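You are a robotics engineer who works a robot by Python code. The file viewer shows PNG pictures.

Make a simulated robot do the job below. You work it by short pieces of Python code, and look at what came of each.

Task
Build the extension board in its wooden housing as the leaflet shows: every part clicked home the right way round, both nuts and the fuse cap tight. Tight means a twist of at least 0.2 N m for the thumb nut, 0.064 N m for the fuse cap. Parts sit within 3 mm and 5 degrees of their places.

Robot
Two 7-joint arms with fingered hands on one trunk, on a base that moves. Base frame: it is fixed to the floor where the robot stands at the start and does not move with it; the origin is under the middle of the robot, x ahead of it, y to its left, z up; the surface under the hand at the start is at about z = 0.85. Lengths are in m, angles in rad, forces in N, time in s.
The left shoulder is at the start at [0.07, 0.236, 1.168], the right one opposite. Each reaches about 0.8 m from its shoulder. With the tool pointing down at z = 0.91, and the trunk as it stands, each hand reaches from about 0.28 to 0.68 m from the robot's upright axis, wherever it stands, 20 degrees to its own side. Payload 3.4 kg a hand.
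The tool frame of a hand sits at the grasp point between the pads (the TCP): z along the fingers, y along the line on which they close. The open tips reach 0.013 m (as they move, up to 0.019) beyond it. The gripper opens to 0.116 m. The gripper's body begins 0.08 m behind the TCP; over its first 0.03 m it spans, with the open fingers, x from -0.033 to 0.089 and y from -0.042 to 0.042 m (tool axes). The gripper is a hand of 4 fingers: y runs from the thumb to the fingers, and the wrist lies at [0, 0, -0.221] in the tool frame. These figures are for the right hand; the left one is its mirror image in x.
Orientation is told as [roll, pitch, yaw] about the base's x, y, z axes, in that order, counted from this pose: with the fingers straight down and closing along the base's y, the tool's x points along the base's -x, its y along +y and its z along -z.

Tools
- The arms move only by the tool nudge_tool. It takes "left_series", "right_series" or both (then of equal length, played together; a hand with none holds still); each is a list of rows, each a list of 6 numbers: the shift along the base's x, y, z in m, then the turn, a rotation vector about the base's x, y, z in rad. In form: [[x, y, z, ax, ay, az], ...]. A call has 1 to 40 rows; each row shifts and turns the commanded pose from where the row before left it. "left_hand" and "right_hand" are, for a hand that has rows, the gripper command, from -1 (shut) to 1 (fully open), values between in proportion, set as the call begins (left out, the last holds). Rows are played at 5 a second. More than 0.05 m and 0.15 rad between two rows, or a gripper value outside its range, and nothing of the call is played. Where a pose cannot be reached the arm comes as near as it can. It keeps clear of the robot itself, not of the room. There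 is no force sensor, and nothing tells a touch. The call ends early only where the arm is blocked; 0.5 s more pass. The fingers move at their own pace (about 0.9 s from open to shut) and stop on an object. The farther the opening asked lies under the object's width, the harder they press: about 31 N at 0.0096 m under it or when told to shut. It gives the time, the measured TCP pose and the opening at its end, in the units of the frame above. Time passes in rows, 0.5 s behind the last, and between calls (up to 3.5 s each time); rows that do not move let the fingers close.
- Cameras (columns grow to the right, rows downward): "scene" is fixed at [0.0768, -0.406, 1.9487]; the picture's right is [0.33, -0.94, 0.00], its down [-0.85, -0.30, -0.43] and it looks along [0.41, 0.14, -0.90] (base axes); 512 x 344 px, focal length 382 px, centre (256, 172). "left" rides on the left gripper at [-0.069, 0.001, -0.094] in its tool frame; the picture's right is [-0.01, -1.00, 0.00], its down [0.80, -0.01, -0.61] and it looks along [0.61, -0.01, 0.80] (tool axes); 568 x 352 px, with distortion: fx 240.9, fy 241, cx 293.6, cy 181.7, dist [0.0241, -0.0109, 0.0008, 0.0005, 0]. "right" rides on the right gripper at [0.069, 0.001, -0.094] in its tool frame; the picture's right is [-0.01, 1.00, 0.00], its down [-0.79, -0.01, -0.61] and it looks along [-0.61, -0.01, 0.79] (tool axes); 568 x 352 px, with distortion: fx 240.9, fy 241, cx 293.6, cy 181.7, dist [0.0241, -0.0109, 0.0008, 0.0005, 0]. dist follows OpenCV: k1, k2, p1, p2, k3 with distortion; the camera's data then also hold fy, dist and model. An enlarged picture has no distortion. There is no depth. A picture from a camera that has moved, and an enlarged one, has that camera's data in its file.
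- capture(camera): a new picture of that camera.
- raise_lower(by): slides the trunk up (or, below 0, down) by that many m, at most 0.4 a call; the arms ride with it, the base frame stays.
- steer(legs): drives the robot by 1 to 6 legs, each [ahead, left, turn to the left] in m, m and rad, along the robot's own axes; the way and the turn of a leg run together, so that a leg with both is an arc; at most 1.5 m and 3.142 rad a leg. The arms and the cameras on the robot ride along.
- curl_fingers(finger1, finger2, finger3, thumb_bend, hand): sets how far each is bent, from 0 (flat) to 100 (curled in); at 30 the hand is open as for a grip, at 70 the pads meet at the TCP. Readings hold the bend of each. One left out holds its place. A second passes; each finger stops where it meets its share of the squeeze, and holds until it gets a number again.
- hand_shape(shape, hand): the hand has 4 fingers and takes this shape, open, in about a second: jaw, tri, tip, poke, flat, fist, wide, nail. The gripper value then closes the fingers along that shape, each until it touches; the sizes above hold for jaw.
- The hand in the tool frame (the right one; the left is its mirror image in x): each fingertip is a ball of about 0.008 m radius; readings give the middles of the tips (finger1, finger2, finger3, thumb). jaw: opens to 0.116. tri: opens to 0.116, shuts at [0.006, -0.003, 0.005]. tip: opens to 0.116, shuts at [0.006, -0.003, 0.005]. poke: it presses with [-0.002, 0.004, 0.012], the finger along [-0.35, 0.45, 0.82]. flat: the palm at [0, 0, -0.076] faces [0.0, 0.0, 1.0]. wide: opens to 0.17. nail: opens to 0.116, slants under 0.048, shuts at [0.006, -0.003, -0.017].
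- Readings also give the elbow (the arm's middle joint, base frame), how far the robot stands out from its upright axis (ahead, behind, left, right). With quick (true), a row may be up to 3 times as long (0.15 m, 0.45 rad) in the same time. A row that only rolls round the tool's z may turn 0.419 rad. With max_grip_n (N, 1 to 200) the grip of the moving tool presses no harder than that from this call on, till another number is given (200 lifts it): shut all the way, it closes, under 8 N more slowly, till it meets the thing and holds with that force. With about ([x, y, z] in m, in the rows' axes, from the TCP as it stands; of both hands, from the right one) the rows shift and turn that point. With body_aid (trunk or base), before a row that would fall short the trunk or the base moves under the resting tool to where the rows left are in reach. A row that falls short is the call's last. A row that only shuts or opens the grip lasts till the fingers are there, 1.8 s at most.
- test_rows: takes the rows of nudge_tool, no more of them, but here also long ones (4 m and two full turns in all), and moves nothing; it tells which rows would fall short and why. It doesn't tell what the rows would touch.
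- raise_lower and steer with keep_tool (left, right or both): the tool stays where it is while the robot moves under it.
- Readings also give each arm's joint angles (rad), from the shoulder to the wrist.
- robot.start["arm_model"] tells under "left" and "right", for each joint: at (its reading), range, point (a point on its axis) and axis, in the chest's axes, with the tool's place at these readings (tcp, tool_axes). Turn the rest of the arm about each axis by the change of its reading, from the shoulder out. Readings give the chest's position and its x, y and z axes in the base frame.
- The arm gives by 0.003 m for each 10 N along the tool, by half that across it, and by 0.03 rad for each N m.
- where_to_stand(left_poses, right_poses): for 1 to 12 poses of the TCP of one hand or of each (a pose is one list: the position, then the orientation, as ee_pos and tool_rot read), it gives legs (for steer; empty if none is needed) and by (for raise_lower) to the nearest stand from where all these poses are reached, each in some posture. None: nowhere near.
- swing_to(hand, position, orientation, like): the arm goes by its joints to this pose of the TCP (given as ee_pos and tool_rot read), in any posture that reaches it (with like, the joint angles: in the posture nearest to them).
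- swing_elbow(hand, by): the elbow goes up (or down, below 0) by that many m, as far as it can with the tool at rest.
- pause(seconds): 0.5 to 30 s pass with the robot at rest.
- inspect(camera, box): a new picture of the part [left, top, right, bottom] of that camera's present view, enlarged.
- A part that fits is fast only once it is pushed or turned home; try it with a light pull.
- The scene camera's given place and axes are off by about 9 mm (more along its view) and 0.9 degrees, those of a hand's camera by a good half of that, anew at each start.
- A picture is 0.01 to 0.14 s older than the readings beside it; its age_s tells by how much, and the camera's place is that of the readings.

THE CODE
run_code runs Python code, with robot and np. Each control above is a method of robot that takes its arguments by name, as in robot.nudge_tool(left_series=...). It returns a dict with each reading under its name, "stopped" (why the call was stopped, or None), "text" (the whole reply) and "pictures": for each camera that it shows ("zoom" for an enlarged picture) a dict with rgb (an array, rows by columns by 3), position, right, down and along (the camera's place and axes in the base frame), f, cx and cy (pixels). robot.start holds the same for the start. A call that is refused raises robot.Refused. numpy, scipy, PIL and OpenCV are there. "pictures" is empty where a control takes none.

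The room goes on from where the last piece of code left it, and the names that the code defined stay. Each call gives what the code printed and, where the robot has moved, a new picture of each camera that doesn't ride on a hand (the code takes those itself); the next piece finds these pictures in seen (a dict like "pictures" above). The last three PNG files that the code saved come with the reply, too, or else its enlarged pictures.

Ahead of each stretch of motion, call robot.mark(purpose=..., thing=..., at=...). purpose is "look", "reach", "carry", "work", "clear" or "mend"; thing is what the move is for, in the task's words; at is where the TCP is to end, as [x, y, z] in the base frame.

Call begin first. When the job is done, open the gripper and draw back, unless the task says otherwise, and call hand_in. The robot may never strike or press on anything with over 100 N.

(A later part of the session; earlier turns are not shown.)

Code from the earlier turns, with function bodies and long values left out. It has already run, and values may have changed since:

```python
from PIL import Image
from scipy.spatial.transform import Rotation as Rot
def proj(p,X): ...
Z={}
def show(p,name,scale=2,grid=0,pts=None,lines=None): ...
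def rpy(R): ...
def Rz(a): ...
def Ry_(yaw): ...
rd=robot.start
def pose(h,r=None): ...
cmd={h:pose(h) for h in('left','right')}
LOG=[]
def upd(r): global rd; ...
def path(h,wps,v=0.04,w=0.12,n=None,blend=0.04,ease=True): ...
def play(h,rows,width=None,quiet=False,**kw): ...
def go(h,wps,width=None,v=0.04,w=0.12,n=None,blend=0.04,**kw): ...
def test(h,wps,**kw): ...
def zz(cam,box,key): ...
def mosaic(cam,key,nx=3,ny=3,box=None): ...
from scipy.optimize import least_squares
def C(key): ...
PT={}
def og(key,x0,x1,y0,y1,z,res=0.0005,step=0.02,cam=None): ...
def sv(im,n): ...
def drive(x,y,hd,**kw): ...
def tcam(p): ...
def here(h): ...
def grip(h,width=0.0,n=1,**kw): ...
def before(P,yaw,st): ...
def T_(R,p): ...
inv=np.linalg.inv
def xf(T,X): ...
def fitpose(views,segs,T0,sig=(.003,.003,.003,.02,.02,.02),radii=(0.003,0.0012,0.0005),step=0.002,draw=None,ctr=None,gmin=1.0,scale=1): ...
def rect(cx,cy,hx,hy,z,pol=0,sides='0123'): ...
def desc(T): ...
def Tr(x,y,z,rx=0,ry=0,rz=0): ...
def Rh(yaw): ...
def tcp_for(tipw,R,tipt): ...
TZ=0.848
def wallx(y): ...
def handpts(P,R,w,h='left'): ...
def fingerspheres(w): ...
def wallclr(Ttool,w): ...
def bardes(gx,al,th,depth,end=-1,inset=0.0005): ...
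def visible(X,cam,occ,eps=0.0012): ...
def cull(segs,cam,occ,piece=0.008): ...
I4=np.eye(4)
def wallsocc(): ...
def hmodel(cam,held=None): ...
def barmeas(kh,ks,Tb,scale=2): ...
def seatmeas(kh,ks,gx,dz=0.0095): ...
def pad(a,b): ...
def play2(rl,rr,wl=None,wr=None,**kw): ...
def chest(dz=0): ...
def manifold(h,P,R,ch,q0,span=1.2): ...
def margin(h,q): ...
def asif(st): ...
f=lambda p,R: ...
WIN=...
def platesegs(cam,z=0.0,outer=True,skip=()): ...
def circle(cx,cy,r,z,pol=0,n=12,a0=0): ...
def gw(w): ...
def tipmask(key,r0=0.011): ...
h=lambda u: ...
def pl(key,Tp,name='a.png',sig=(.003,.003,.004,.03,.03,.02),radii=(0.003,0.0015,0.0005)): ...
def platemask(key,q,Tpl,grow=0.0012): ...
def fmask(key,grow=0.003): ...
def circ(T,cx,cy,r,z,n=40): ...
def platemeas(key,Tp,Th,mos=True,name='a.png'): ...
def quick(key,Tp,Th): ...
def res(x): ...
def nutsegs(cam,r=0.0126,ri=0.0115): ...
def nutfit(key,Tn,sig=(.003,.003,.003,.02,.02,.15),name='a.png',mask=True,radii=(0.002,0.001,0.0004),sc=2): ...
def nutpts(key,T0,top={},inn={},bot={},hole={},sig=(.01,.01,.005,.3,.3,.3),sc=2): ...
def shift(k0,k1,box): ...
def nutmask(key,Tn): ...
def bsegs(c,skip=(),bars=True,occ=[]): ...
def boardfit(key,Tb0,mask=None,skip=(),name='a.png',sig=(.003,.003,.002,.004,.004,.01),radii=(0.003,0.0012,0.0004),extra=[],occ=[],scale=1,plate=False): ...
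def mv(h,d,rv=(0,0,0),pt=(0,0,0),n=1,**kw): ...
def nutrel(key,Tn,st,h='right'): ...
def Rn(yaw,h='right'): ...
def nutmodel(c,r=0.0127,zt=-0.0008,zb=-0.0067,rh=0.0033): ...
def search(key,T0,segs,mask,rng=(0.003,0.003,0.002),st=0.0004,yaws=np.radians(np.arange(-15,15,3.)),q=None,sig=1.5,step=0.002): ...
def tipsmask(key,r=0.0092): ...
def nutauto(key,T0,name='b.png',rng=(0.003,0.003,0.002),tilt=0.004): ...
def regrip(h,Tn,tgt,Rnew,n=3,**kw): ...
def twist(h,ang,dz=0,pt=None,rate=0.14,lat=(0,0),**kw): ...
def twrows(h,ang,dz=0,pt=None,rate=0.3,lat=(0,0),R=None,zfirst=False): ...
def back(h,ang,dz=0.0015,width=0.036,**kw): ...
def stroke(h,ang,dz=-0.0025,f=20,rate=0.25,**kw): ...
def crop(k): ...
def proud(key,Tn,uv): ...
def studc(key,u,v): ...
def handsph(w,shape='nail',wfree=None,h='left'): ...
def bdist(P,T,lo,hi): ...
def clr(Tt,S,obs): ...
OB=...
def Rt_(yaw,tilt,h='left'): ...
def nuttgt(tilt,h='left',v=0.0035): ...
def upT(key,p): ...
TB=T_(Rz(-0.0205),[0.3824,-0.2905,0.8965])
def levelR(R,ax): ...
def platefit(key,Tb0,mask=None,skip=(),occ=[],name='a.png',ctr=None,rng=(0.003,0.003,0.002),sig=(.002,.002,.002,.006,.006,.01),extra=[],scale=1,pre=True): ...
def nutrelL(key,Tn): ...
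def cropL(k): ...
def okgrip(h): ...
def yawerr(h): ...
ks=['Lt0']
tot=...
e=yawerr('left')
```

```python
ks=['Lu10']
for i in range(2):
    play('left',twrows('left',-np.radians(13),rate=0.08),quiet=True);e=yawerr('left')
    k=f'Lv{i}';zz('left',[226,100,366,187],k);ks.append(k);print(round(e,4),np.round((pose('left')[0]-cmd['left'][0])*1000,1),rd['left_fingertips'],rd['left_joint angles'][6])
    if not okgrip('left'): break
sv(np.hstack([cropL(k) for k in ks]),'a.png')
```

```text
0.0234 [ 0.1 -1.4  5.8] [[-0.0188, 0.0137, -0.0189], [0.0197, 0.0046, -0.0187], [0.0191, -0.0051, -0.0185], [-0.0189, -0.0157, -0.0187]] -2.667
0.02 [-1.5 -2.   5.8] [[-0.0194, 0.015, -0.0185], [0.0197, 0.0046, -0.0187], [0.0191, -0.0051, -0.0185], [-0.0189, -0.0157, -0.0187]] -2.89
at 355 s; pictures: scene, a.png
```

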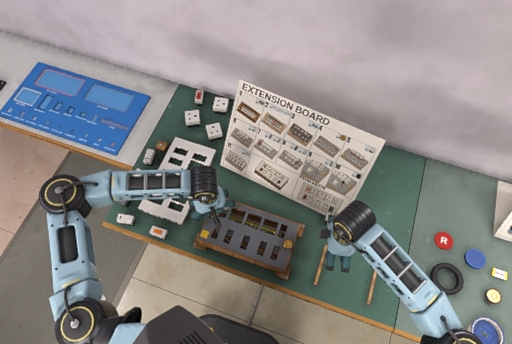

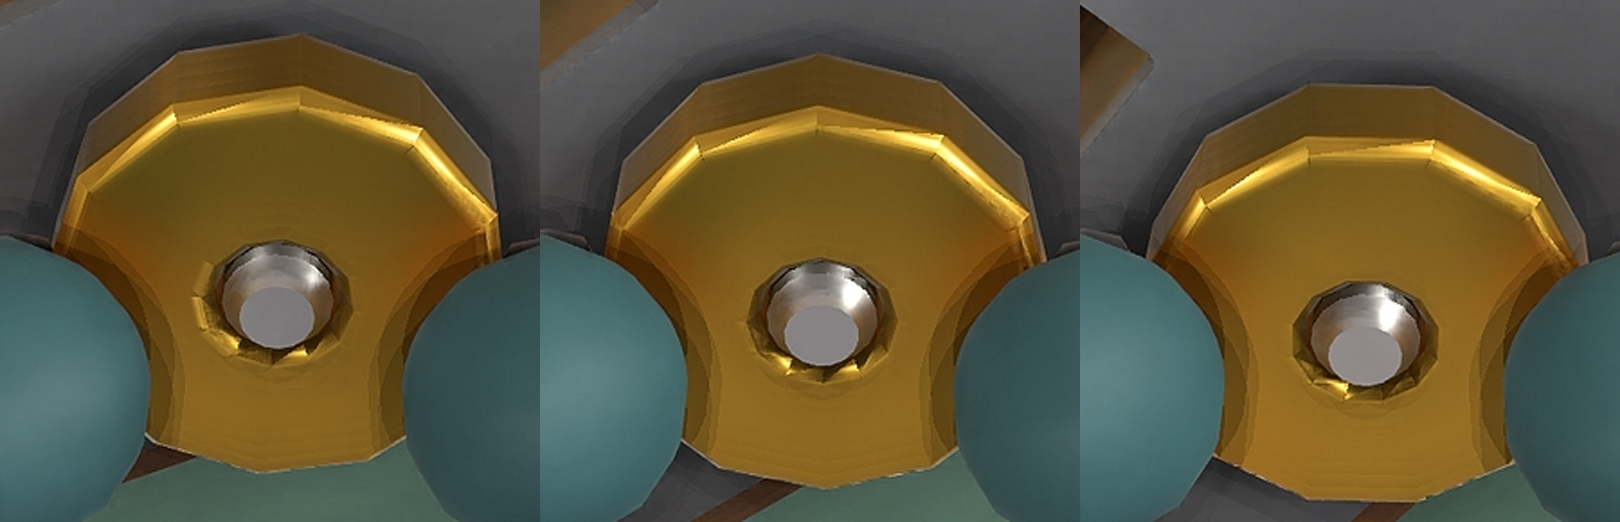

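```python
robot.mark(purpose='clear',thing='left thumb nut',at=[0.41,-0.16,0.93])
play('left',[[0,0,0.004,0,0,0.02],[0,0,0.002,0,0,0]],quiet=True)
play('left',[[0,0,0.001,0,0,0],[0,0,0.004,0,0,0],[0,0,0.012,0,0,0],[0,0,0.015,0,0,0]],width=0.04)
mosaic('scene','mS82',2,2,[175,80,240,145]);show(Z['mS82'],'a.png',1);print(Z['mS82']['rgb'].shape)
mosaic('scene','mS83',2,2,[110,130,190,245]);show(Z['mS83'],'b.png',1)
sv(og('mS82',0.63,0.84,-0.12,0.07,0.882,res=0.00022,step=0.01),'c.png')
for l in LOG:
    pass
prev=None
for l in LOG:
    b=np.round(l['robot x, y, heading'],2)
    if prev is None or np.abs(b-prev).max()>0.015: print(l['time'],l['robot x, y, heading'],l['chest position'],l['stopped'])
    prev=b
```

```text
left pos [ 0.4178 -0.1623  0.9271] rot [ 0.001  0.083 -2.474] err mm [ 1.8 -1.5 -2.2] erot [-0.005  0.004  0.002] w 0.0384 q [1.669, 0.785, -1.677, 1.937, -1.604, 1.531, -2.894]
(620, 794, 3)
3.6 [0.0025, -0.0022, -0.004] [0.0037, -0.0007, 1.1696] None
8.1 [0.0711, -0.0427, -0.482] [0.0732, -0.0418, 1.17] None
25.6 [0.1004, -0.0648, -0.621] [0.1022, -0.0726, 1.1713] None
74.1 [0.0886, -0.448, 0.41] [0.0955, -0.4474, 1.1689] None
97.4 [-0.0369, -0.3172, -0.0] [-0.032, -0.3176, 1.1429] None
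at 357 s; pictures: scene, a.png, b.png, c.png
```

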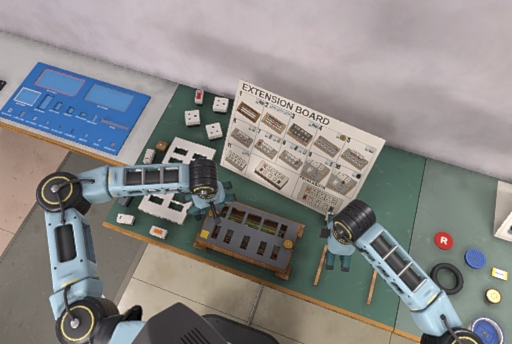

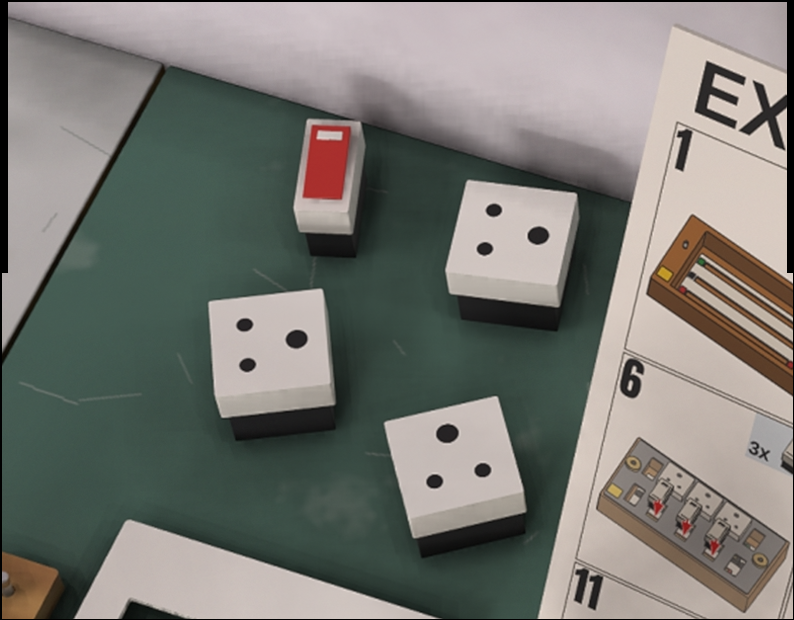

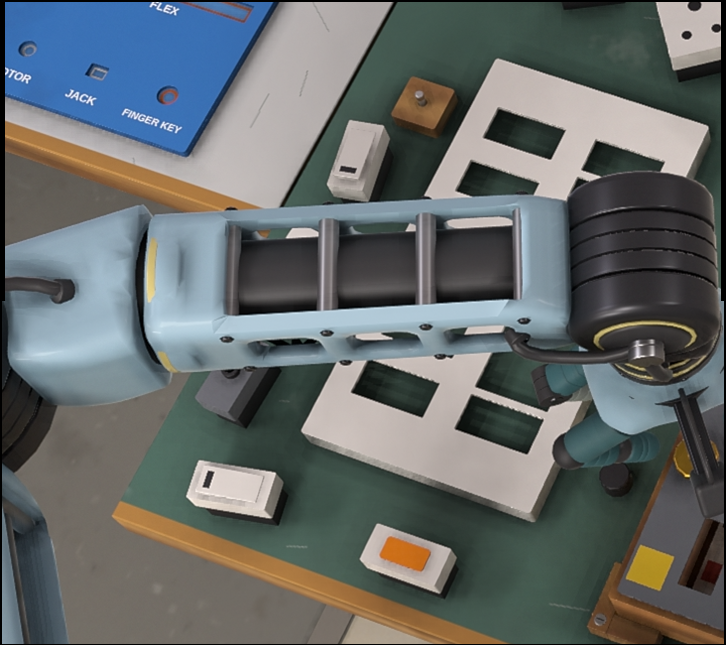

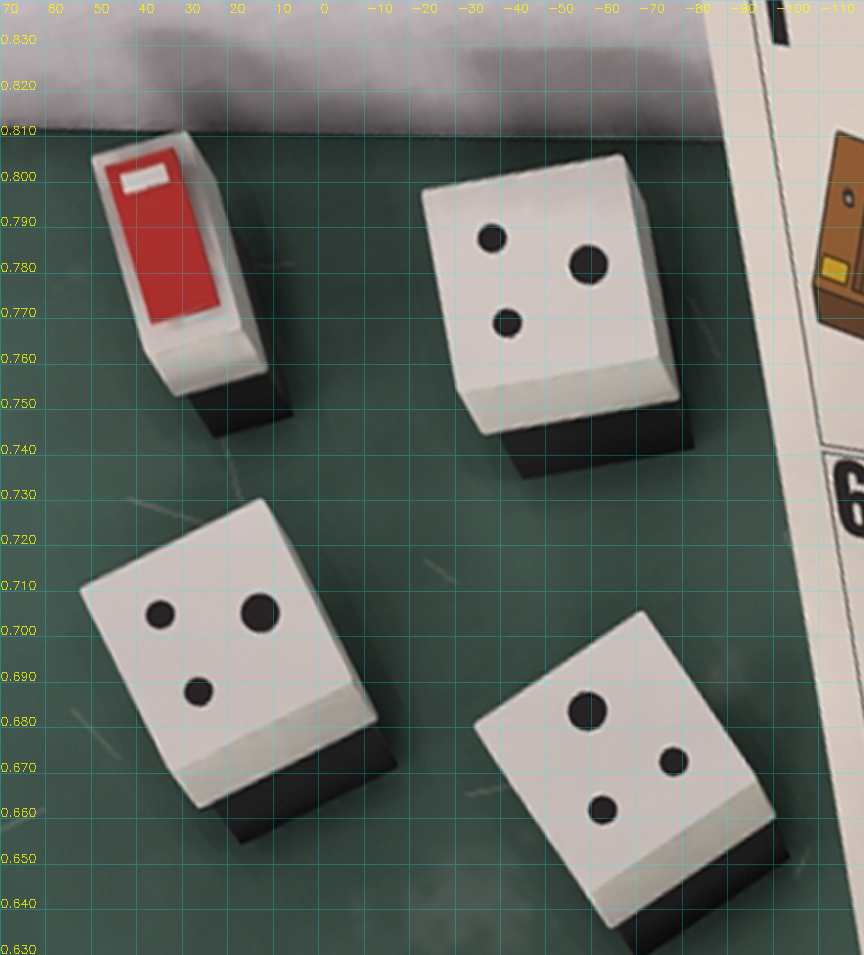

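```python
def o2w(c,r): return np.array([0.84-0.00022*r,0.07-0.00022*c,0.882])
def sockpose(cs,big):
    P=np.array([o2w(*c) for c in cs]);c=P.mean(0);b=o2w(*big)-c;a0=np.arctan2(b[1],b[0])
    an=[np.arctan2(*(P[(i+1)%4]-P[i])[1::-1]) for i in range(4)];a=a0+np.mean([(x-a0+np.pi/4)%(np.pi/2)-np.pi/4 for x in an])
    print(c,np.degrees(a).round(1),[round(np.linalg.norm(P[(i+1)%4]-P[i])*1000,1) for i in range(4)],np.linalg.norm(b));return T_(Rz(a),c)
MOD={}
MOD['sA']=sockpose([(80,590),(262,498),(357,682),(172,770)],(260,612))
MOD['sB']=sockpose([(422,190),(622,154),(658,356),(456,390)],(588,265))
MOD['sC']=sockpose([(474,725),(642,610),(755,777),(585,890)],(587,711))
MOD['red']=sockpose([(92,157),(187,131),(240,328),(145,353)],(145,178))
ex=PT['leafBL']-PT['leafBR'];ex[2]=0;ex/=np.linalg.norm(ex);up=PT['leafTR']-PT['leafBR'];up-=ex*(up@ex);Lh=np.linalg.norm(up);up/=Lh
TLF=T_(np.array([ex,up,np.cross(ex,up)]).T,PT['leafBR']);print(Lh,TLF[:3,2])
def obstacles(skip=()):
    o={'leaf':(TLF,(-0.002,-0.005,-0.004),(0.422,Lh+0.003,0.004)),'wall':(T_(Rz(-0.0185),[0.8329,0,0]),(0,-2,0),(1,2,3)),'cover':OB['cover'],'block':(I4,(0.555,0.065,0.84),(0.595,0.10,0.872))}
    for k,T in MOD.items():
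        if k in skip: continue
        hy=0.0225 if k in('sA','sB','sC') else 0.011
        o[k]=(T,(-0.0225,-hy,-0.034),(0.0225,hy,0 if hy>0.02 else 0.005))
    return o
for k,dy,td in(('sA',90,0),('sC',90,0),('sB',-90,0),('sB',-90,7)):
    T=MOD[k];a=np.arctan2(T[1,0],T[0,0]);R=Rt_(a+np.radians(dy),np.radians(td));Tt=T_(R,T[:3,3]-R@[0,0,0.003])
    print(k,np.degrees(a)+dy,td,clr(Tt,handsph(0.06,'jaw'),obstacles([k])))
SA=(0.10,-0.068,-0.62)
print(before(MOD['sA'][:3,3],0,SA))
```

```text
[0.7003 0.0221 0.882 ] -63.3 [np.float64(44.9), np.float64(45.6), np.float64(45.1), np.float64(44.5)] 0.010583034772691654
[ 0.78   -0.0487  0.882 ] -80.1 [np.float64(44.7), np.float64(45.1), np.float64(45.1), np.float64(44.6)] 0.010796823606968863
[ 0.6749 -0.0651  0.882 ] 34.0 [np.float64(44.8), np.float64(44.4), np.float64(44.9), np.float64(43.7)] 0.010526143643329194
[0.7867 0.0335 0.882 ] 15.1 [np.float64(21.7), np.float64(44.9), np.float64(21.6), np.float64(44.7)] 0.014870864971480316
0.30040207413625564 [ 0.8543 -0.137  -0.5014]
sA 26.65880676762346 0 {'leaf': 105.6, 'wall': 48.6, 'cover': 40.1, 'block': 63.7, 'sB': 21.4, 'sC': 14.6, 'red': 29.9}
sC 124.00467604124093 0 {'leaf': 20.9, 'wall': 93.2, 'cover': 10.4, 'block': 121.7, 'sA': 11.5, 'sB': 29.2, 'red': 69.7}
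sB -170.12216373118267 0 {'leaf': 51.2, 'wall': -8.1, 'cover': 127.1, 'block': 165.7, 'sA': 24.4, 'sC': 55.6, 'red': 16.9}
sB -170.12216373118267 7 {'leaf': 37.0, 'wall': 14.9, 'cover': 119.6, 'block': 161.3, 'sA': 22.9, 'sC': 55.4, 'red': 17.4}
(array([0.3994, 0.105 , 0.882 ]), 0.62)
at 357 s; pictures: none, as the robot has not moved
```

```python
T=MOD['sA'];aA=np.arctan2(T[1,0],T[0,0])+np.pi/2
Pb,yb=before(T[:3,3]+[0,0,0.075],aA,SA)
robot.mark(purpose='reach',thing='socket',at=[float(x) for x in T[:3,3]+[0,0,0.003]])
upd(robot.hand_shape(shape='jaw',hand='left'))
p0,R0=cmd['left'];y0=rpy(R0)[2];print(y0,yb)
R1=Ry_(y0+1.2);R2=Ry_(y0+2.4)
rows=path('left',[(p0+[-0.005,0.07,0.035],R1),(p0+[-0.01,0.17,0.04],R2),(Pb,Ry_(yb))],v=0.06,w=0.24,blend=0.03)
play('left',rows,width=0.062,max_grip_n=30,quick=True)
drive(*SA)
```

```text
-2.4758208303518874 1.085283952747976
left pos [0.4008 0.1066 0.9571] rot [-0.003 -0.001  1.081] err mm [1.4 1.6 0.1] erot [-0.001 -0.003 -0.004] w 0.061 q [1.723, 1.429, -1.642, 1.782, -1.534, 1.637, -0.131]
base [0.1051, -0.065, -0.626] chest [0.1076, -0.0648, 1.1491] t 364.5
left pos [0.7052 0.028  0.9556] rot [ 0.    -0.004  0.468] err mm [0. 0. 0.] erot [0. 0. 0.] w 0.0611 q [1.723, 1.429, -1.642, 1.787, -1.539, 1.641, -0.12]
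  elbow [0.511, 0.2657, 1.1561]
right pos [ 0.3346 -0.4763  0.9722] rot [0.    0.001 1.153] err mm [0. 0. 0.] erot [0. 0. 0.] w 0.0387 q [1.499, 0.963, -1.344, 2.004, -1.539, 1.74, 0.834]
  elbow [0.0464, -0.5701, 1.1417]
at 364 s; pictures: scene
```

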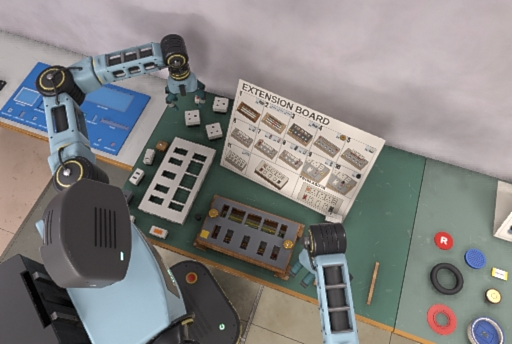

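```python
mosaic('left','mL84',2,2,[120,0,480,223]);show(Z['mL84'],'a.png',1);print(Z['mL84']['rgb'].shape,rd['left_fingertips'])
zz('scene',[190,185,320,290],'S84');show(C('S84'),'b.png',2)
```

```text
(675, 1111, 3) [[-0.0188, 0.0389, 0.0037], [0.02, 0.0392, 0.0047], [0.0181, -0.04, 0.0054], [-0.0199, -0.0392, 0.0052]]
at 364 s; pictures: a.png, b.png
```

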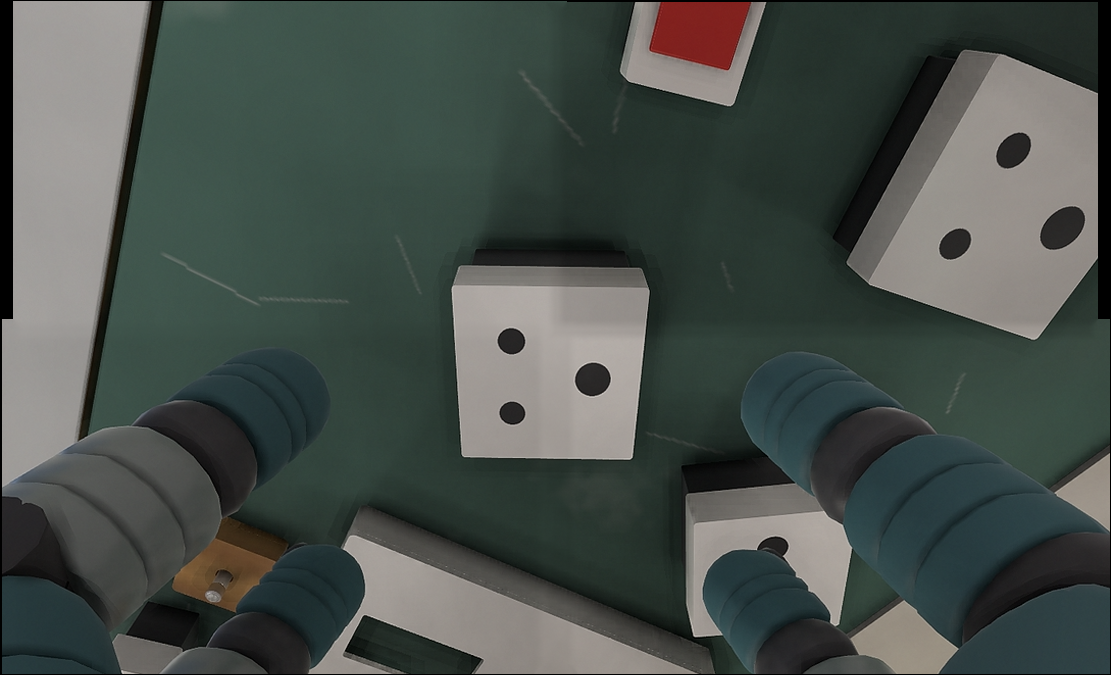

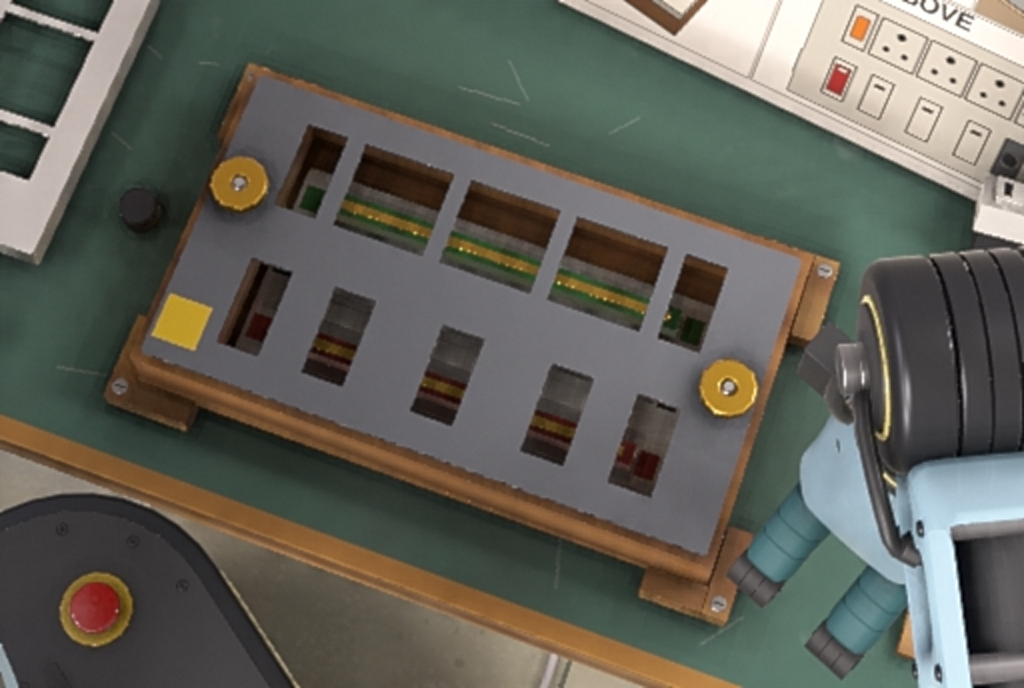

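```python
q=C('mL84')
def res(x):
    hx,hy,hh,bx,by,H,xb,xs,ys,ax,ay,aa,cx,cy,ca,dz=x
    TA=T_(Rz(aa),[ax,ay,TZ+H+dz]);TBb=T_(Rz(ca),[cx,cy,TZ+H+dz])
    A=[((-hx,hy,0),(452,286)),((hx,hy,0),(650,289)),((hx,-hy,0),(633,460)),((-hx,-hy,0),(461,457)),((-hx,hy,-hh),(457,265)),((hx,hy,-hh),(643,267)),((-bx,by,-H),(477,250)),((bx,by,-H),(626,251)),((xb,0,0),(593,379)),((xs,ys,0),(511,341)),((xs,-ys,0),(512,413))]
    B=[((-hx,hy,0),(1002,54)),((-hx,-hy,0),(869,285)),((hx,-hy,0),(1035,340)),((-hx,hy,-hh),(963,50)),((-hx,-hy,-hh),(847,263)),((-bx,by,-H),(928,56)),((-bx,-by,-H),(833,237)),((xb,0,0),(1062,228)),((xs,ys,0),(1013,150)),((xs,-ys,0),(955,244))]
    e=[(proj(q,xf(T,np.array([p for p,_ in L])))-np.array([u for _,u in L])).ravel() for T,L in((TA,A),(TBb,B))]
    return np.r_[np.concatenate(e),dz/0.001,(hx-0.0225)/0.0002]
s=least_squares(res,[.0225,.0225,.015,.0195,.0205,.034,.0105,-.009,.0095,.70,.022,-1.1,.78,-.049,-1.4,0],x_scale=1e-3);print(np.round(s.x*1000,2),np.abs(s.fun).mean())
```

```text
[   22.42    22.37    15.39    19.9     20.71    35.43    10.6     -9.31     9.45   699.31    24.08 -1108.05   778.62   -47.13 -1395.15    -0.23] 0.554624124096848
at 364 s; pictures: none, as the robot has not moved
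```

```python
DIM={'sock':dict(hx=0.0225,hy=0.0225,hh=0.0153,bx=0.0198,by=0.0207,H=0.0353)}
def boxsegs(c,hx,hy,z0,z1,top=True,vert=True,pol=0):
    """top outline, lower edges of the faces turned to the camera, and their upright edges"""
    s=rect(0,0,hx,hy,z1,pol) if top else []
    F={'0':c[1]<-hy-0.004,'1':c[0]>hx+0.004,'2':c[1]>hy+0.004,'3':c[0]<-hx-0.004}
    s+=rect(0,0,hx,hy,z0,0,''.join(k for k in F if F[k]))
    if vert:
        for a,b,x,y in(('0','1',hx,-hy),('1','2',hx,hy),('2','3',-hx,hy),('3','0',-hx,-hy)):
            if F[a]!=F[b]: s.append(((x,y,z0),(x,y,z1),0))
    return s
def modsegs(kind,c,body=True):
    D=DIM[kind];s=boxsegs(c,D['hx'],D['hy'],-D['hh'],0)
    if body: s+=cull(boxsegs(c,D['bx'],D['by'],-D['H'],-D['hh'],top=False),c,[(I4,(-D['hx'],-D['hy'],-D['hh']),(D['hx'],D['hy'],0))],piece=0.004)
    if kind=='sock': s+=circle(0.0106,0,0.0042,0.0002,-1,12)+circle(-0.0093,0.00945,0.0031,0.0002,-1,10)+circle(-0.0093,-0.00945,0.0031,0.0002,-1,10)
    if 'top' in D: s=cull(s,c,D['occ'],piece=0.004)+D['top']
    return s
def modfit(key,T0,kind,name='a.png',body=True,rng=(0.003,0.003,0.002),yaws=(-0.03,0,0.03),tilt=0.02,scale=1,pre=True,mask=None,dr=None):
    q=tcam(Z[key]);m=fmask(key,0.0012)
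    if mask is not None: m=m|mask
    segs=modsegs(kind,xf(inv(T0),q['position']),body)
    T=search(key,T0,segs,m,rng,yaws=yaws,st=0.0005) if pre else T0
    dr={} if dr is None else dr
    T=fitpose([(key,q,m)],modsegs(kind,xf(inv(T),q['position']),body),T,sig=(.002,.002,.002,tilt,tilt,.03),radii=(0.001,0.0005,0.0003),step=0.0012,draw=dr,scale=scale)
    if name: sv(dr[key],name)
    return T
def toolT(h):
    P,R=here(h);return T_(R,P)
Pt,Rt=here('left');Tt=T_(Rt,Pt)
Tm=modfit('mL84',inv(Tt)@T_(Rz(-1.108),[0.6993,0.0241,0.8832]),'sock',tilt=0.003);print(desc(Tt@Tm))
CAMOFF={'left':np.array([-0.001,-0.0004,0.0012]),'right':np.array([0,-0.0006,0])}
def approach(h,Tm,tgt,dyaw,tilt=0.0,via=0.02,**kw):
    """bring the module (Tm, in the tool) to tgt; hand yaw = module yaw + dyaw"""
    Tt=toolT(h);W=Tt@Tm;a=np.arctan2(W[1,0],W[0,0]);R=Rt_(a+dyaw,tilt,h)
    p,Rc=cmd[h];P=W[:3,3]-R@(np.array(tgt)+CAMOFF[h])+(p-Tt[:3,3]);print('  move',np.round((P-p)*1000,1))
    wps=[(P+[0,0,via],R),(P,R)] if via and p[2]-P[2]>via+0.004 else [(P,R)]
    go(h,wps,**{'v':0.02,'blend':0.015,**kw});return inv(toolT(h))@W
Tm=approach('left',Tm,[0,0,0.0015],np.pi/2)
zz('left',[170,90,420,245],'L85');Tm=modfit('L85',Tm,'sock',tilt=0.003,scale=2);print(desc(Tm))
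```

```text
search 1.88 [ 0.5 -0.5 -1.5] 0
  fit n=291 med=0.051mm inl=0.74 dx=[ 0.1  0.6  1.1 -3.2 -0.2 -0.1]
[699.64  23.63 882.81] rv [   -3.      1.7 -1108.1]
  move [ -5.6  -5.6 -70.1]
left pos [0.6999 0.023  0.8868] rot [ 0.003 -0.003  0.459] err mm [0.3 0.6 1.3] erot [ 0.004 -0.001 -0.004] w 0.0611 q [1.587, 1.419, -1.705, 1.799, -1.6, 1.456, -0.105]
  search 1.86 [ 1.  -0.5  0. ] 0
  fit n=288 med=0.063mm inl=0.76 dx=[-0.2  0.2  0.2  0.6 -0.5 -1.3]
[ 0.17 -1.18  3.67] rv [ 2216.2 -2223.7   -11. ]
at 366 s; pictures: scene, a.png
```

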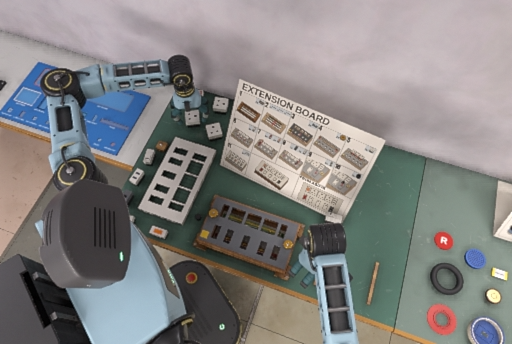

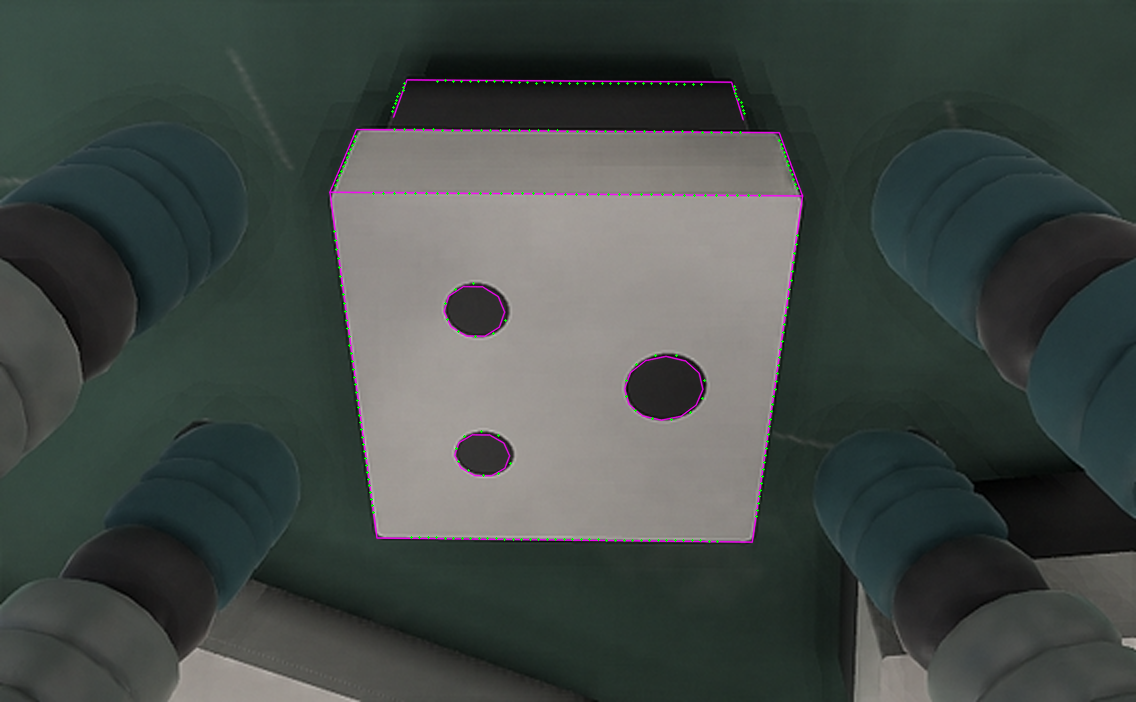

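```python
R=cmd['left'][1];mv('left',R@np.array([0.0009,-0.0004,0.0014]))
grip('left',0.0,max_grip_n=30);print(rd['left_fingertips'])
robot.mark(purpose='carry',thing='socket',at=[0.4154,-0.2912,0.915])
play('left',[[0,0,0.004,0,0,0],[0,0,0.009,0,0,0],[0,0,0.012,0,0,0]]);print(rd['left_fingertips'])
zz('left',[170,90,420,245],'L86');Tm=modfit('L86',Tr(-0.001,0.0005,-0.001)@Tm,'sock',scale=2);print(desc(Tm))
```

```text
left pos [0.6989 0.0223 0.887 ] rot [ 0.002 -0.003  0.457] err mm [-0.1  0.7  2.9] erot [ 0.003 -0.002 -0.006] w 0.0611 q [1.585, 1.419, -1.705, 1.803, -1.602, 1.452, -0.101]
left pos [0.699  0.0235 0.884 ] rot [ 0.003 -0.004  0.459] err mm [ 0.   1.9 -0.1] erot [ 0.004 -0.002 -0.004] w 0.0397 q [1.583, 1.419, -1.707, 1.801, -1.602, 1.45, -0.103]
[[-0.0185, 0.0282, 0.0036], [0.0188, 0.0277, 0.0042], [0.0188, -0.0274, 0.0047], [-0.0195, -0.0265, 0.0047]]
left pos [0.699  0.0215 0.9111] rot [ 0.001 -0.004  0.455] err mm [ 0.  -0.1  2. ] erot [ 0.003 -0.003 -0.008] w 0.0397 q [1.618, 1.424, -1.665, 1.808, -1.581, 1.522, -0.103]
[[-0.0185, 0.0282, 0.0036], [0.0188, 0.0277, 0.0042], [0.0189, -0.0259, 0.0035], [-0.0195, -0.0265, 0.0047]]
  search 1.73 [-1.  0.  2.] 0
  fit n=204 med=0.061mm inl=0.92 dx=[ -0.3  -0.3  -0.3  13.9 -13.8  11.8]
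[-0.53  0.59  1.  ] rv [-2192.2  2225.9    10.8]
at 369 s; pictures: scene, a.png
```

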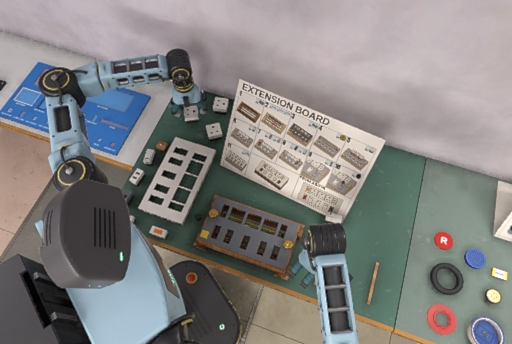

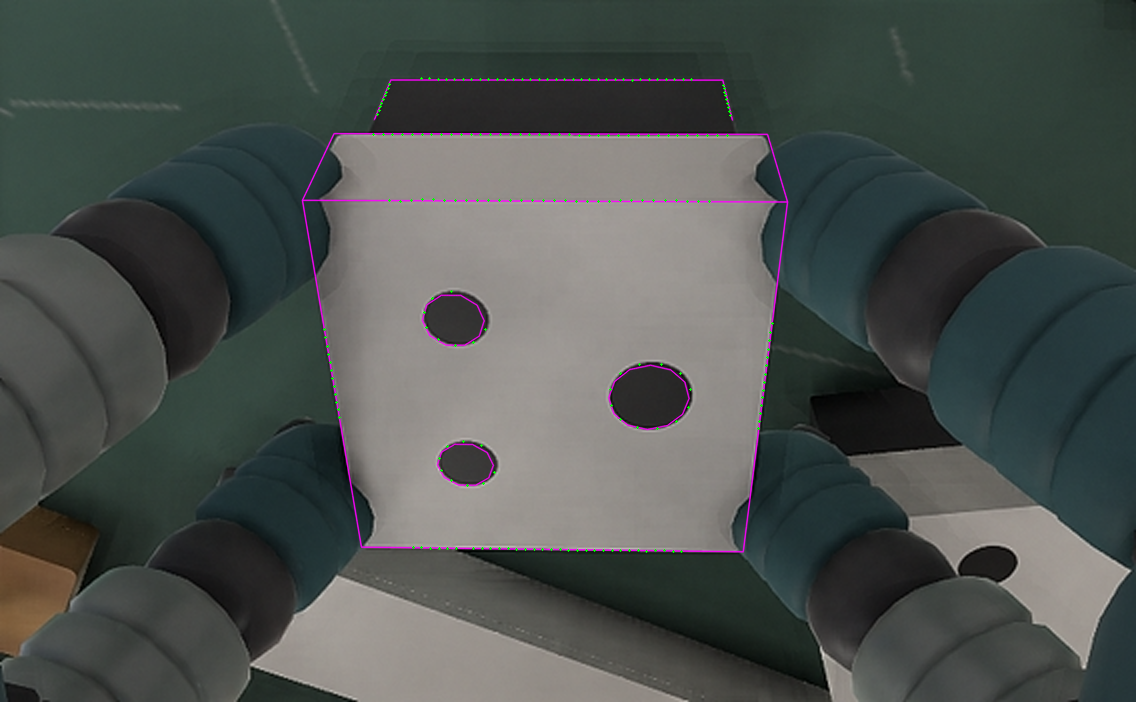

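```python
def slot(k): 
    cx,cy,_,_=WIN[k[0]][int(k[1])];return Tr(cx,cy,0)
PLACED={}
def occs(held=None,kind=None):
    o=[]
    for k,(kd,T) in PLACED.items():
        D=DIM[kd];o.append((T,(-D['hx'],-D['hy'],-D['hh']),(D['hx'],D['hy'],D.get('over',0))))
    o+=[(I4,(x-0.0135,y-0.0135,0),(x+0.0135,y+0.0135,0.009)) for x,y in((0.014,0.115),(0,-0.115))]
    if held is not None:
        D=DIM[kind];o+=[(held,(-D['hx']-.003,-D['hy']-.003,-D['hh']-.002),(D['hx']+.003,D['hy']+.003,D.get('over',0)+.002)),(held,(-D['bx']-.002,-D['by']-.002,-D['H']-.001),(D['bx']+.002,D['by']+.002,-D['hh']))]
    return o
def placemeas(h,key,Tm,kind,win,Tb0=None,zoom=None,tilt=0.02,pre=True):
    mosaic(h,key,2,2,zoom or [60,0,520,285]);Tt=toolT(h);q=tcam(Z[key]);dr={}
    Tb0=inv(Tt)@TB if Tb0 is None else Tb0
    rel0=inv(Tb0)@Tm;D=DIM[kind]
    c=xf(inv(Tm),q['position']);sunk=D['H']-rel0[2,3]
    m=None
    if sunk>-0.002:
        m=np.zeros(Z[key]['rgb'].shape[:2],bool)
    Tm=modfit(key,Tm,kind,name=None,body=sunk<-0.002,rng=(0.0015,0.0015,0.0015),yaws=(0,),tilt=tilt,dr=dr,pre=pre)
    cb=xf(inv(Tb0),q['position']);oc=occs(inv(Tb0)@Tm,kind);ex=[]
    Tb=platefit(key,Tb0,None,skip=tuple(PLACED),occ=oc,name='t.png',ctr=slot(win)[:3,3])
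    im=np.array(Image.open('t.png'));ch=(dr[key]!=Z[key]['rgb']).any(-1);im[ch]=dr[key][ch];sv(im,'a.png')
    rel=inv(Tb@slot(win))@Tm;b=xf(rel,np.array([0,0,-D['H']]))
    print(' bottom',np.round(b*1000,2),'top',np.round(rel[:3,3]*1000,2),'rv',np.round(Rot.from_matrix(rel[:3,:3]).as_rotvec()*1000,1),'| board',desc(Tt@Tb),'| in hand',np.round(Tm[:3,3]*1000,2))
    return Tm,Tb,rel
def hoverpose(Tm,kind,win,gap): return TB@slot(win)@Tr(0,0,DIM[kind]['H']+gap)@inv(Tm)
Th_=hoverpose(Tm,'sock','b2',0.005);P=Th_[:3,3];R=Th_[:3,:3];p0,R0=cmd['left']
def Ri(R0,R1,f): return Rot.from_rotvec(Rot.from_matrix(R1@R0.T).as_rotvec()*f).as_matrix()@R0
wps=[(p0+[-0.02,0,0.035],R0),(np.array([0.54,-0.03,0.97]),Ri(R0,R,0.4)),(np.array([0.44,-0.17,0.97]),Ri(R0,R,0.85)),(P+[0,0.005,0.02],R),(P,R)]
test('left',wps,v=0.04,blend=0.04)
go('left',wps,v=0.04,blend=0.04)
Tm,Tb,rel=placemeas('left','mL87',Tm,'sock','b2')
```

```text
every row is in reach
left fingertips at the last pose, as now bent (base frame): [[0.387, -0.272, 0.935], [0.386, -0.31, 0.934], [0.44, -0.312, 0.934], [0.441, -0.274, 0.934]]
left pos [ 0.4126 -0.292   0.94  ] rot [0.016 0.004 1.53 ] err mm [-3.4 -0.3  2.2] erot [ 0.004 -0.001 -0.005] w 0.0397 q [1.689, 0.332, -1.646, 1.848, -1.463, 1.496, 2.094]
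  search 1.88 [0. 0. 0.] 0
  fit n=202 med=0.048mm inl=0.94 dx=[-0.  -0.   0.2  1.  -9.3  2.4]
  search 1.59 [-0.2  3.   0. ] 0
  fit n=255 med=0.024mm inl=0.91 dx=[ 0.4  0.9  0.1 -0.4 -1.7  9.3]
 bottom [-4.21 -3.76  7.  ] top [-4.58 -3.92 42.3 ] rv [  4.7 -10.5  -3.6] | board [ 382.71 -286.65  896.51] rv [ -0.4  -1.7 -19.2] | in hand [-0.53  0.63  0.76]
at 373 s; pictures: scene, t.png, a.png
```

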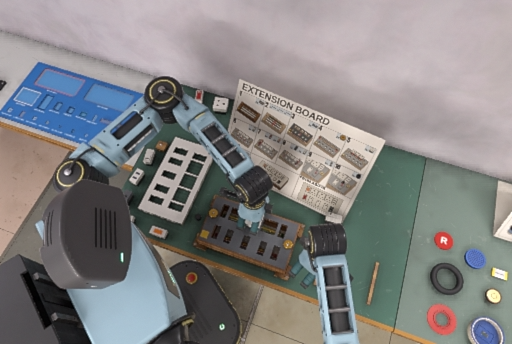

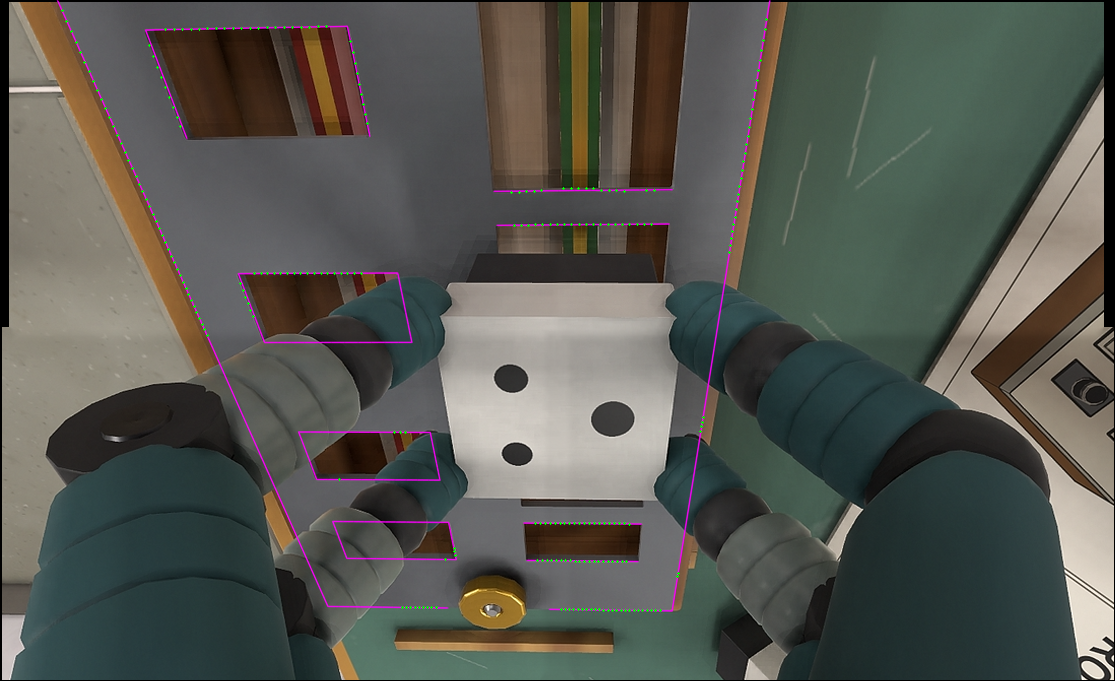

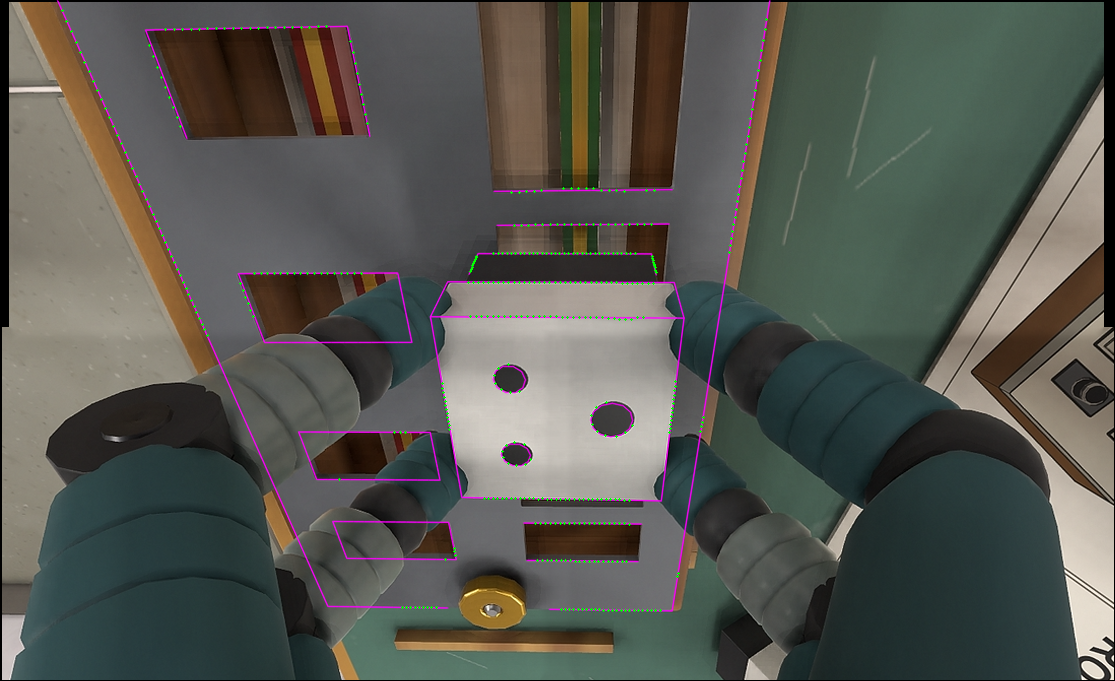

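```python
def fix(h,Tm,Tb,rel,kind,gap,gain=0.8,off=(0,0),n=2,rot=True,**kw):
    H=DIM[kind]['H'];b=xf(rel,np.array([0,0,-H]));Rw=TB[:3,:3]
    d=Rw@np.array([(off[0]-b[0])*gain,(off[1]-b[1])*gain,gap-b[2]]);rv=-(Rw@Rot.from_matrix(rel[:3,:3]).as_rotvec())*(1 if rot else 0)
    print('  fix',np.round(d*1000,2),np.round(rv*1000,1))
    mv(h,d,rv,xf(Tm,np.array([0,0,-H])),n=n,**kw)
TB=toolT('left')@Tb;TB=T_(Rz(np.arctan2(TB[1,0],TB[0,0])),TB[:3,3])
fix('left',Tm,Tb,rel,'sock',0.0018)
Tm,Tb,rel=placemeas('left','mL88',Tm,'sock','b2')
```

```text
fix [ 3.43  2.94 -5.2 ] [-4.5 10.5  3.6]
left pos [ 0.4159 -0.2905  0.9338] rot [0.028 0.009 1.537] err mm [-3.9 -1.9  1.2] erot [ 0.003  0.    -0.002] w 0.0397 q [1.677, 0.354, -1.649, 1.854, -1.468, 1.48, 2.084]
  search 1.91 [0.5 0.  0. ] 0
  fit n=153 med=0.033mm inl=0.92 dx=[ -0.3  -0.2  -0.3 -10.7  10.7  -2.3]
  search 1.88 [ 0.2 -0.2 -0.4] 0
  fit n=275 med=0.031mm inl=0.92 dx=[-0.1 -0.3  0.   0.8 -1.6 -0.2]
 bottom [-0.88 -2.26  1.51] top [-0.37 -1.86 36.8 ] rv [-11.3  14.4   1.4] | board [ 382.83 -287.14  896.1 ] rv [  0.8  -1.6 -19.4] | in hand [-0.32  0.42  1.08]
at 374 s; pictures: scene, t.png, a.png
```

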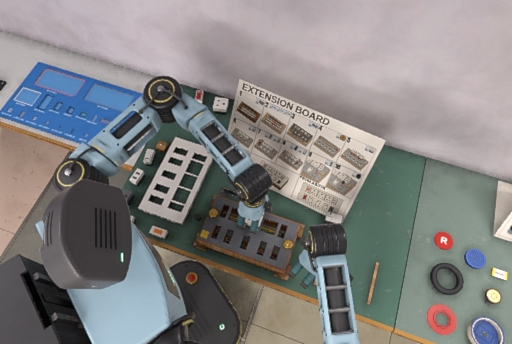

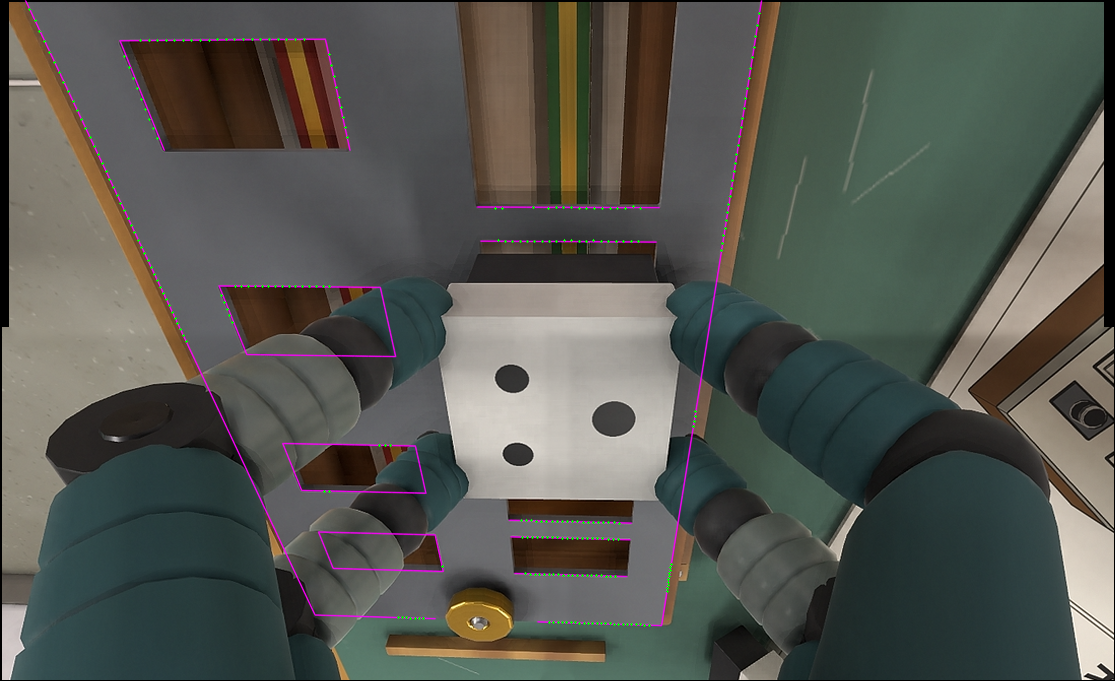

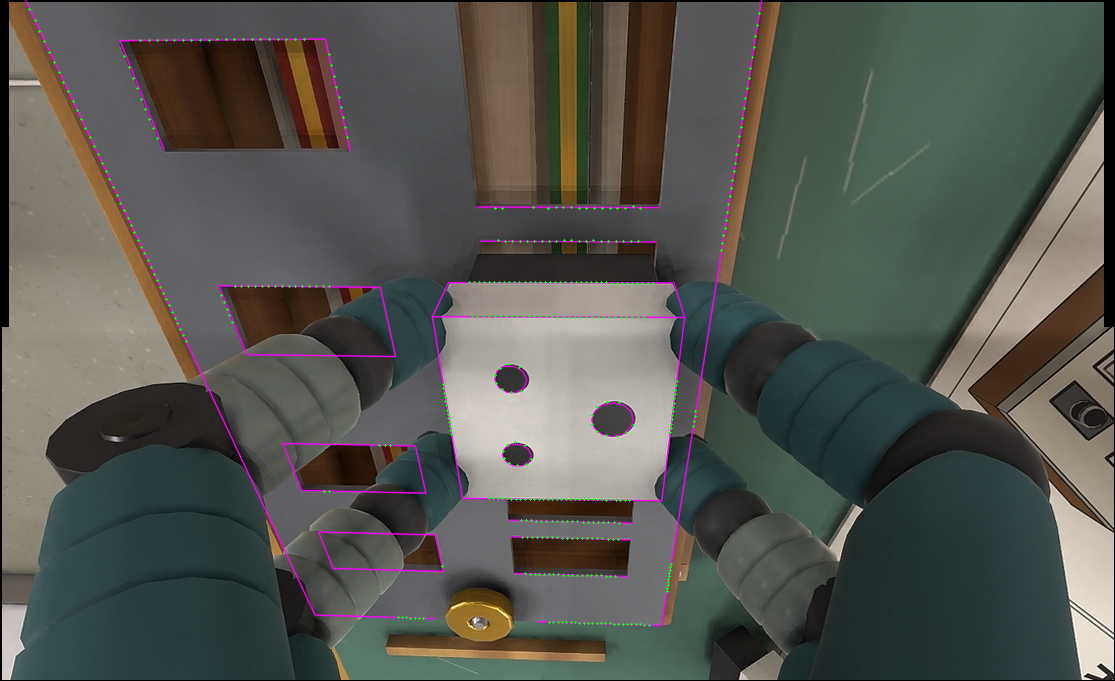

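```python
def placemeas(h,key,Tm,kind,win,Tb0=None,zoom=None,tilt=0.01,pre=True,body=None,shoot=True):
    if shoot: mosaic(h,key,2,2,zoom or [60,0,520,285])
    Tt=toolT(h);q=tcam(Z[key]);dr={}
    Tb0=inv(Tt)@TB if Tb0 is None else Tb0
    rel0=inv(Tb0)@Tm;D=DIM[kind];gap=rel0[2,3]-D['H']
    body=gap>-0.0005 if body is None else body
    Tm=modfit(key,Tm,kind,name=None,body=body,rng=(0.001,0.001,0.001),yaws=(0,),tilt=tilt if body else 0.003,dr=dr,pre=pre)
    Tb=platefit(key,Tb0,None,skip=tuple(PLACED),occ=occs(inv(Tb0)@Tm,kind),name='a.png',ctr=slot(win)[:3,3],rng=(0.004,0.004,0.002))
    im=np.array(Image.open('a.png'));ch=(dr[key]!=Z[key]['rgb']).any(-1);im[ch]=dr[key][ch];sv(im,'a.png')
    rel=inv(Tb@slot(win))@Tm;b=xf(rel,np.array([0,0,-D['H']]))
    print(' bottom',np.round(b*1000,2),'top',np.round(rel[:3,3]*1000,2),'rv',np.round(Rot.from_matrix(rel[:3,:3]).as_rotvec()*1000,1),'| board',desc(Tt@Tb),'| in hand',np.round(Tm[:3,3]*1000,2))
    return Tm,Tb,rel
Tm,Tb,rel=placemeas('left','mL88',Tm,'sock','b2',shoot=False,tilt=0.03)
fix('left',Tm,Tb,rel,'sock',0.0012,gain=0.95,n=1)
Tm,Tb,rel=placemeas('left','mL89',Tm,'sock','b2',body=True)
```

```text
search 1.89 [0. 0. 0.] 0
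  fit n=203 med=0.047mm inl=0.94 dx=[-0.   0.3  0.4  7.7 -6.3  1.9]
  search 1.87 [ 0.  -0.4 -0.4] 0
  fit n=275 med=0.031mm inl=0.92 dx=[ 0.1 -0.1  0.   0.8 -1.6 -0.2]
 bottom [-0.66 -1.72  1.89] top [-0.37 -1.6  37.19] rv [-3.6  8.2  3.3] | board [ 382.83 -287.14  896.1 ] rv [  0.8  -1.6 -19.4] | in hand [-0.58  0.44  0.69]
  fix [ 0.66  1.62 -0.69] [ 3.4 -8.3 -3.3]
left pos [ 0.4175 -0.2874  0.935 ] rot [0.021 0.003 1.539] err mm [-2.7 -0.3  3.1] erot [0.006 0.001 0.003] w 0.0397 q [1.681, 0.358, -1.653, 1.862, -1.471, 1.485, 2.087]
  search 1.9 [0. 0. 0.] 0
  fit n=203 med=0.048mm inl=0.93 dx=[0.  0.  0.  0.8 0.8 0.6]
  search 1.89 [ 0.8 -1.6  0.4] 0
  fit n=263 med=0.028mm inl=0.92 dx=[-0.1  0.  -0.1 -0.7 -1.8 -0.7]
 bottom [0.51 0.89 1.87] top [ 0.55  0.83 37.17] rv [1.7 1.1 3.8] | board [ 383.42 -288.23  896.77] rv [ -0.7  -1.8 -19.8] | in hand [-0.6   0.43  0.66]
at 375 s; pictures: scene, a.png
```

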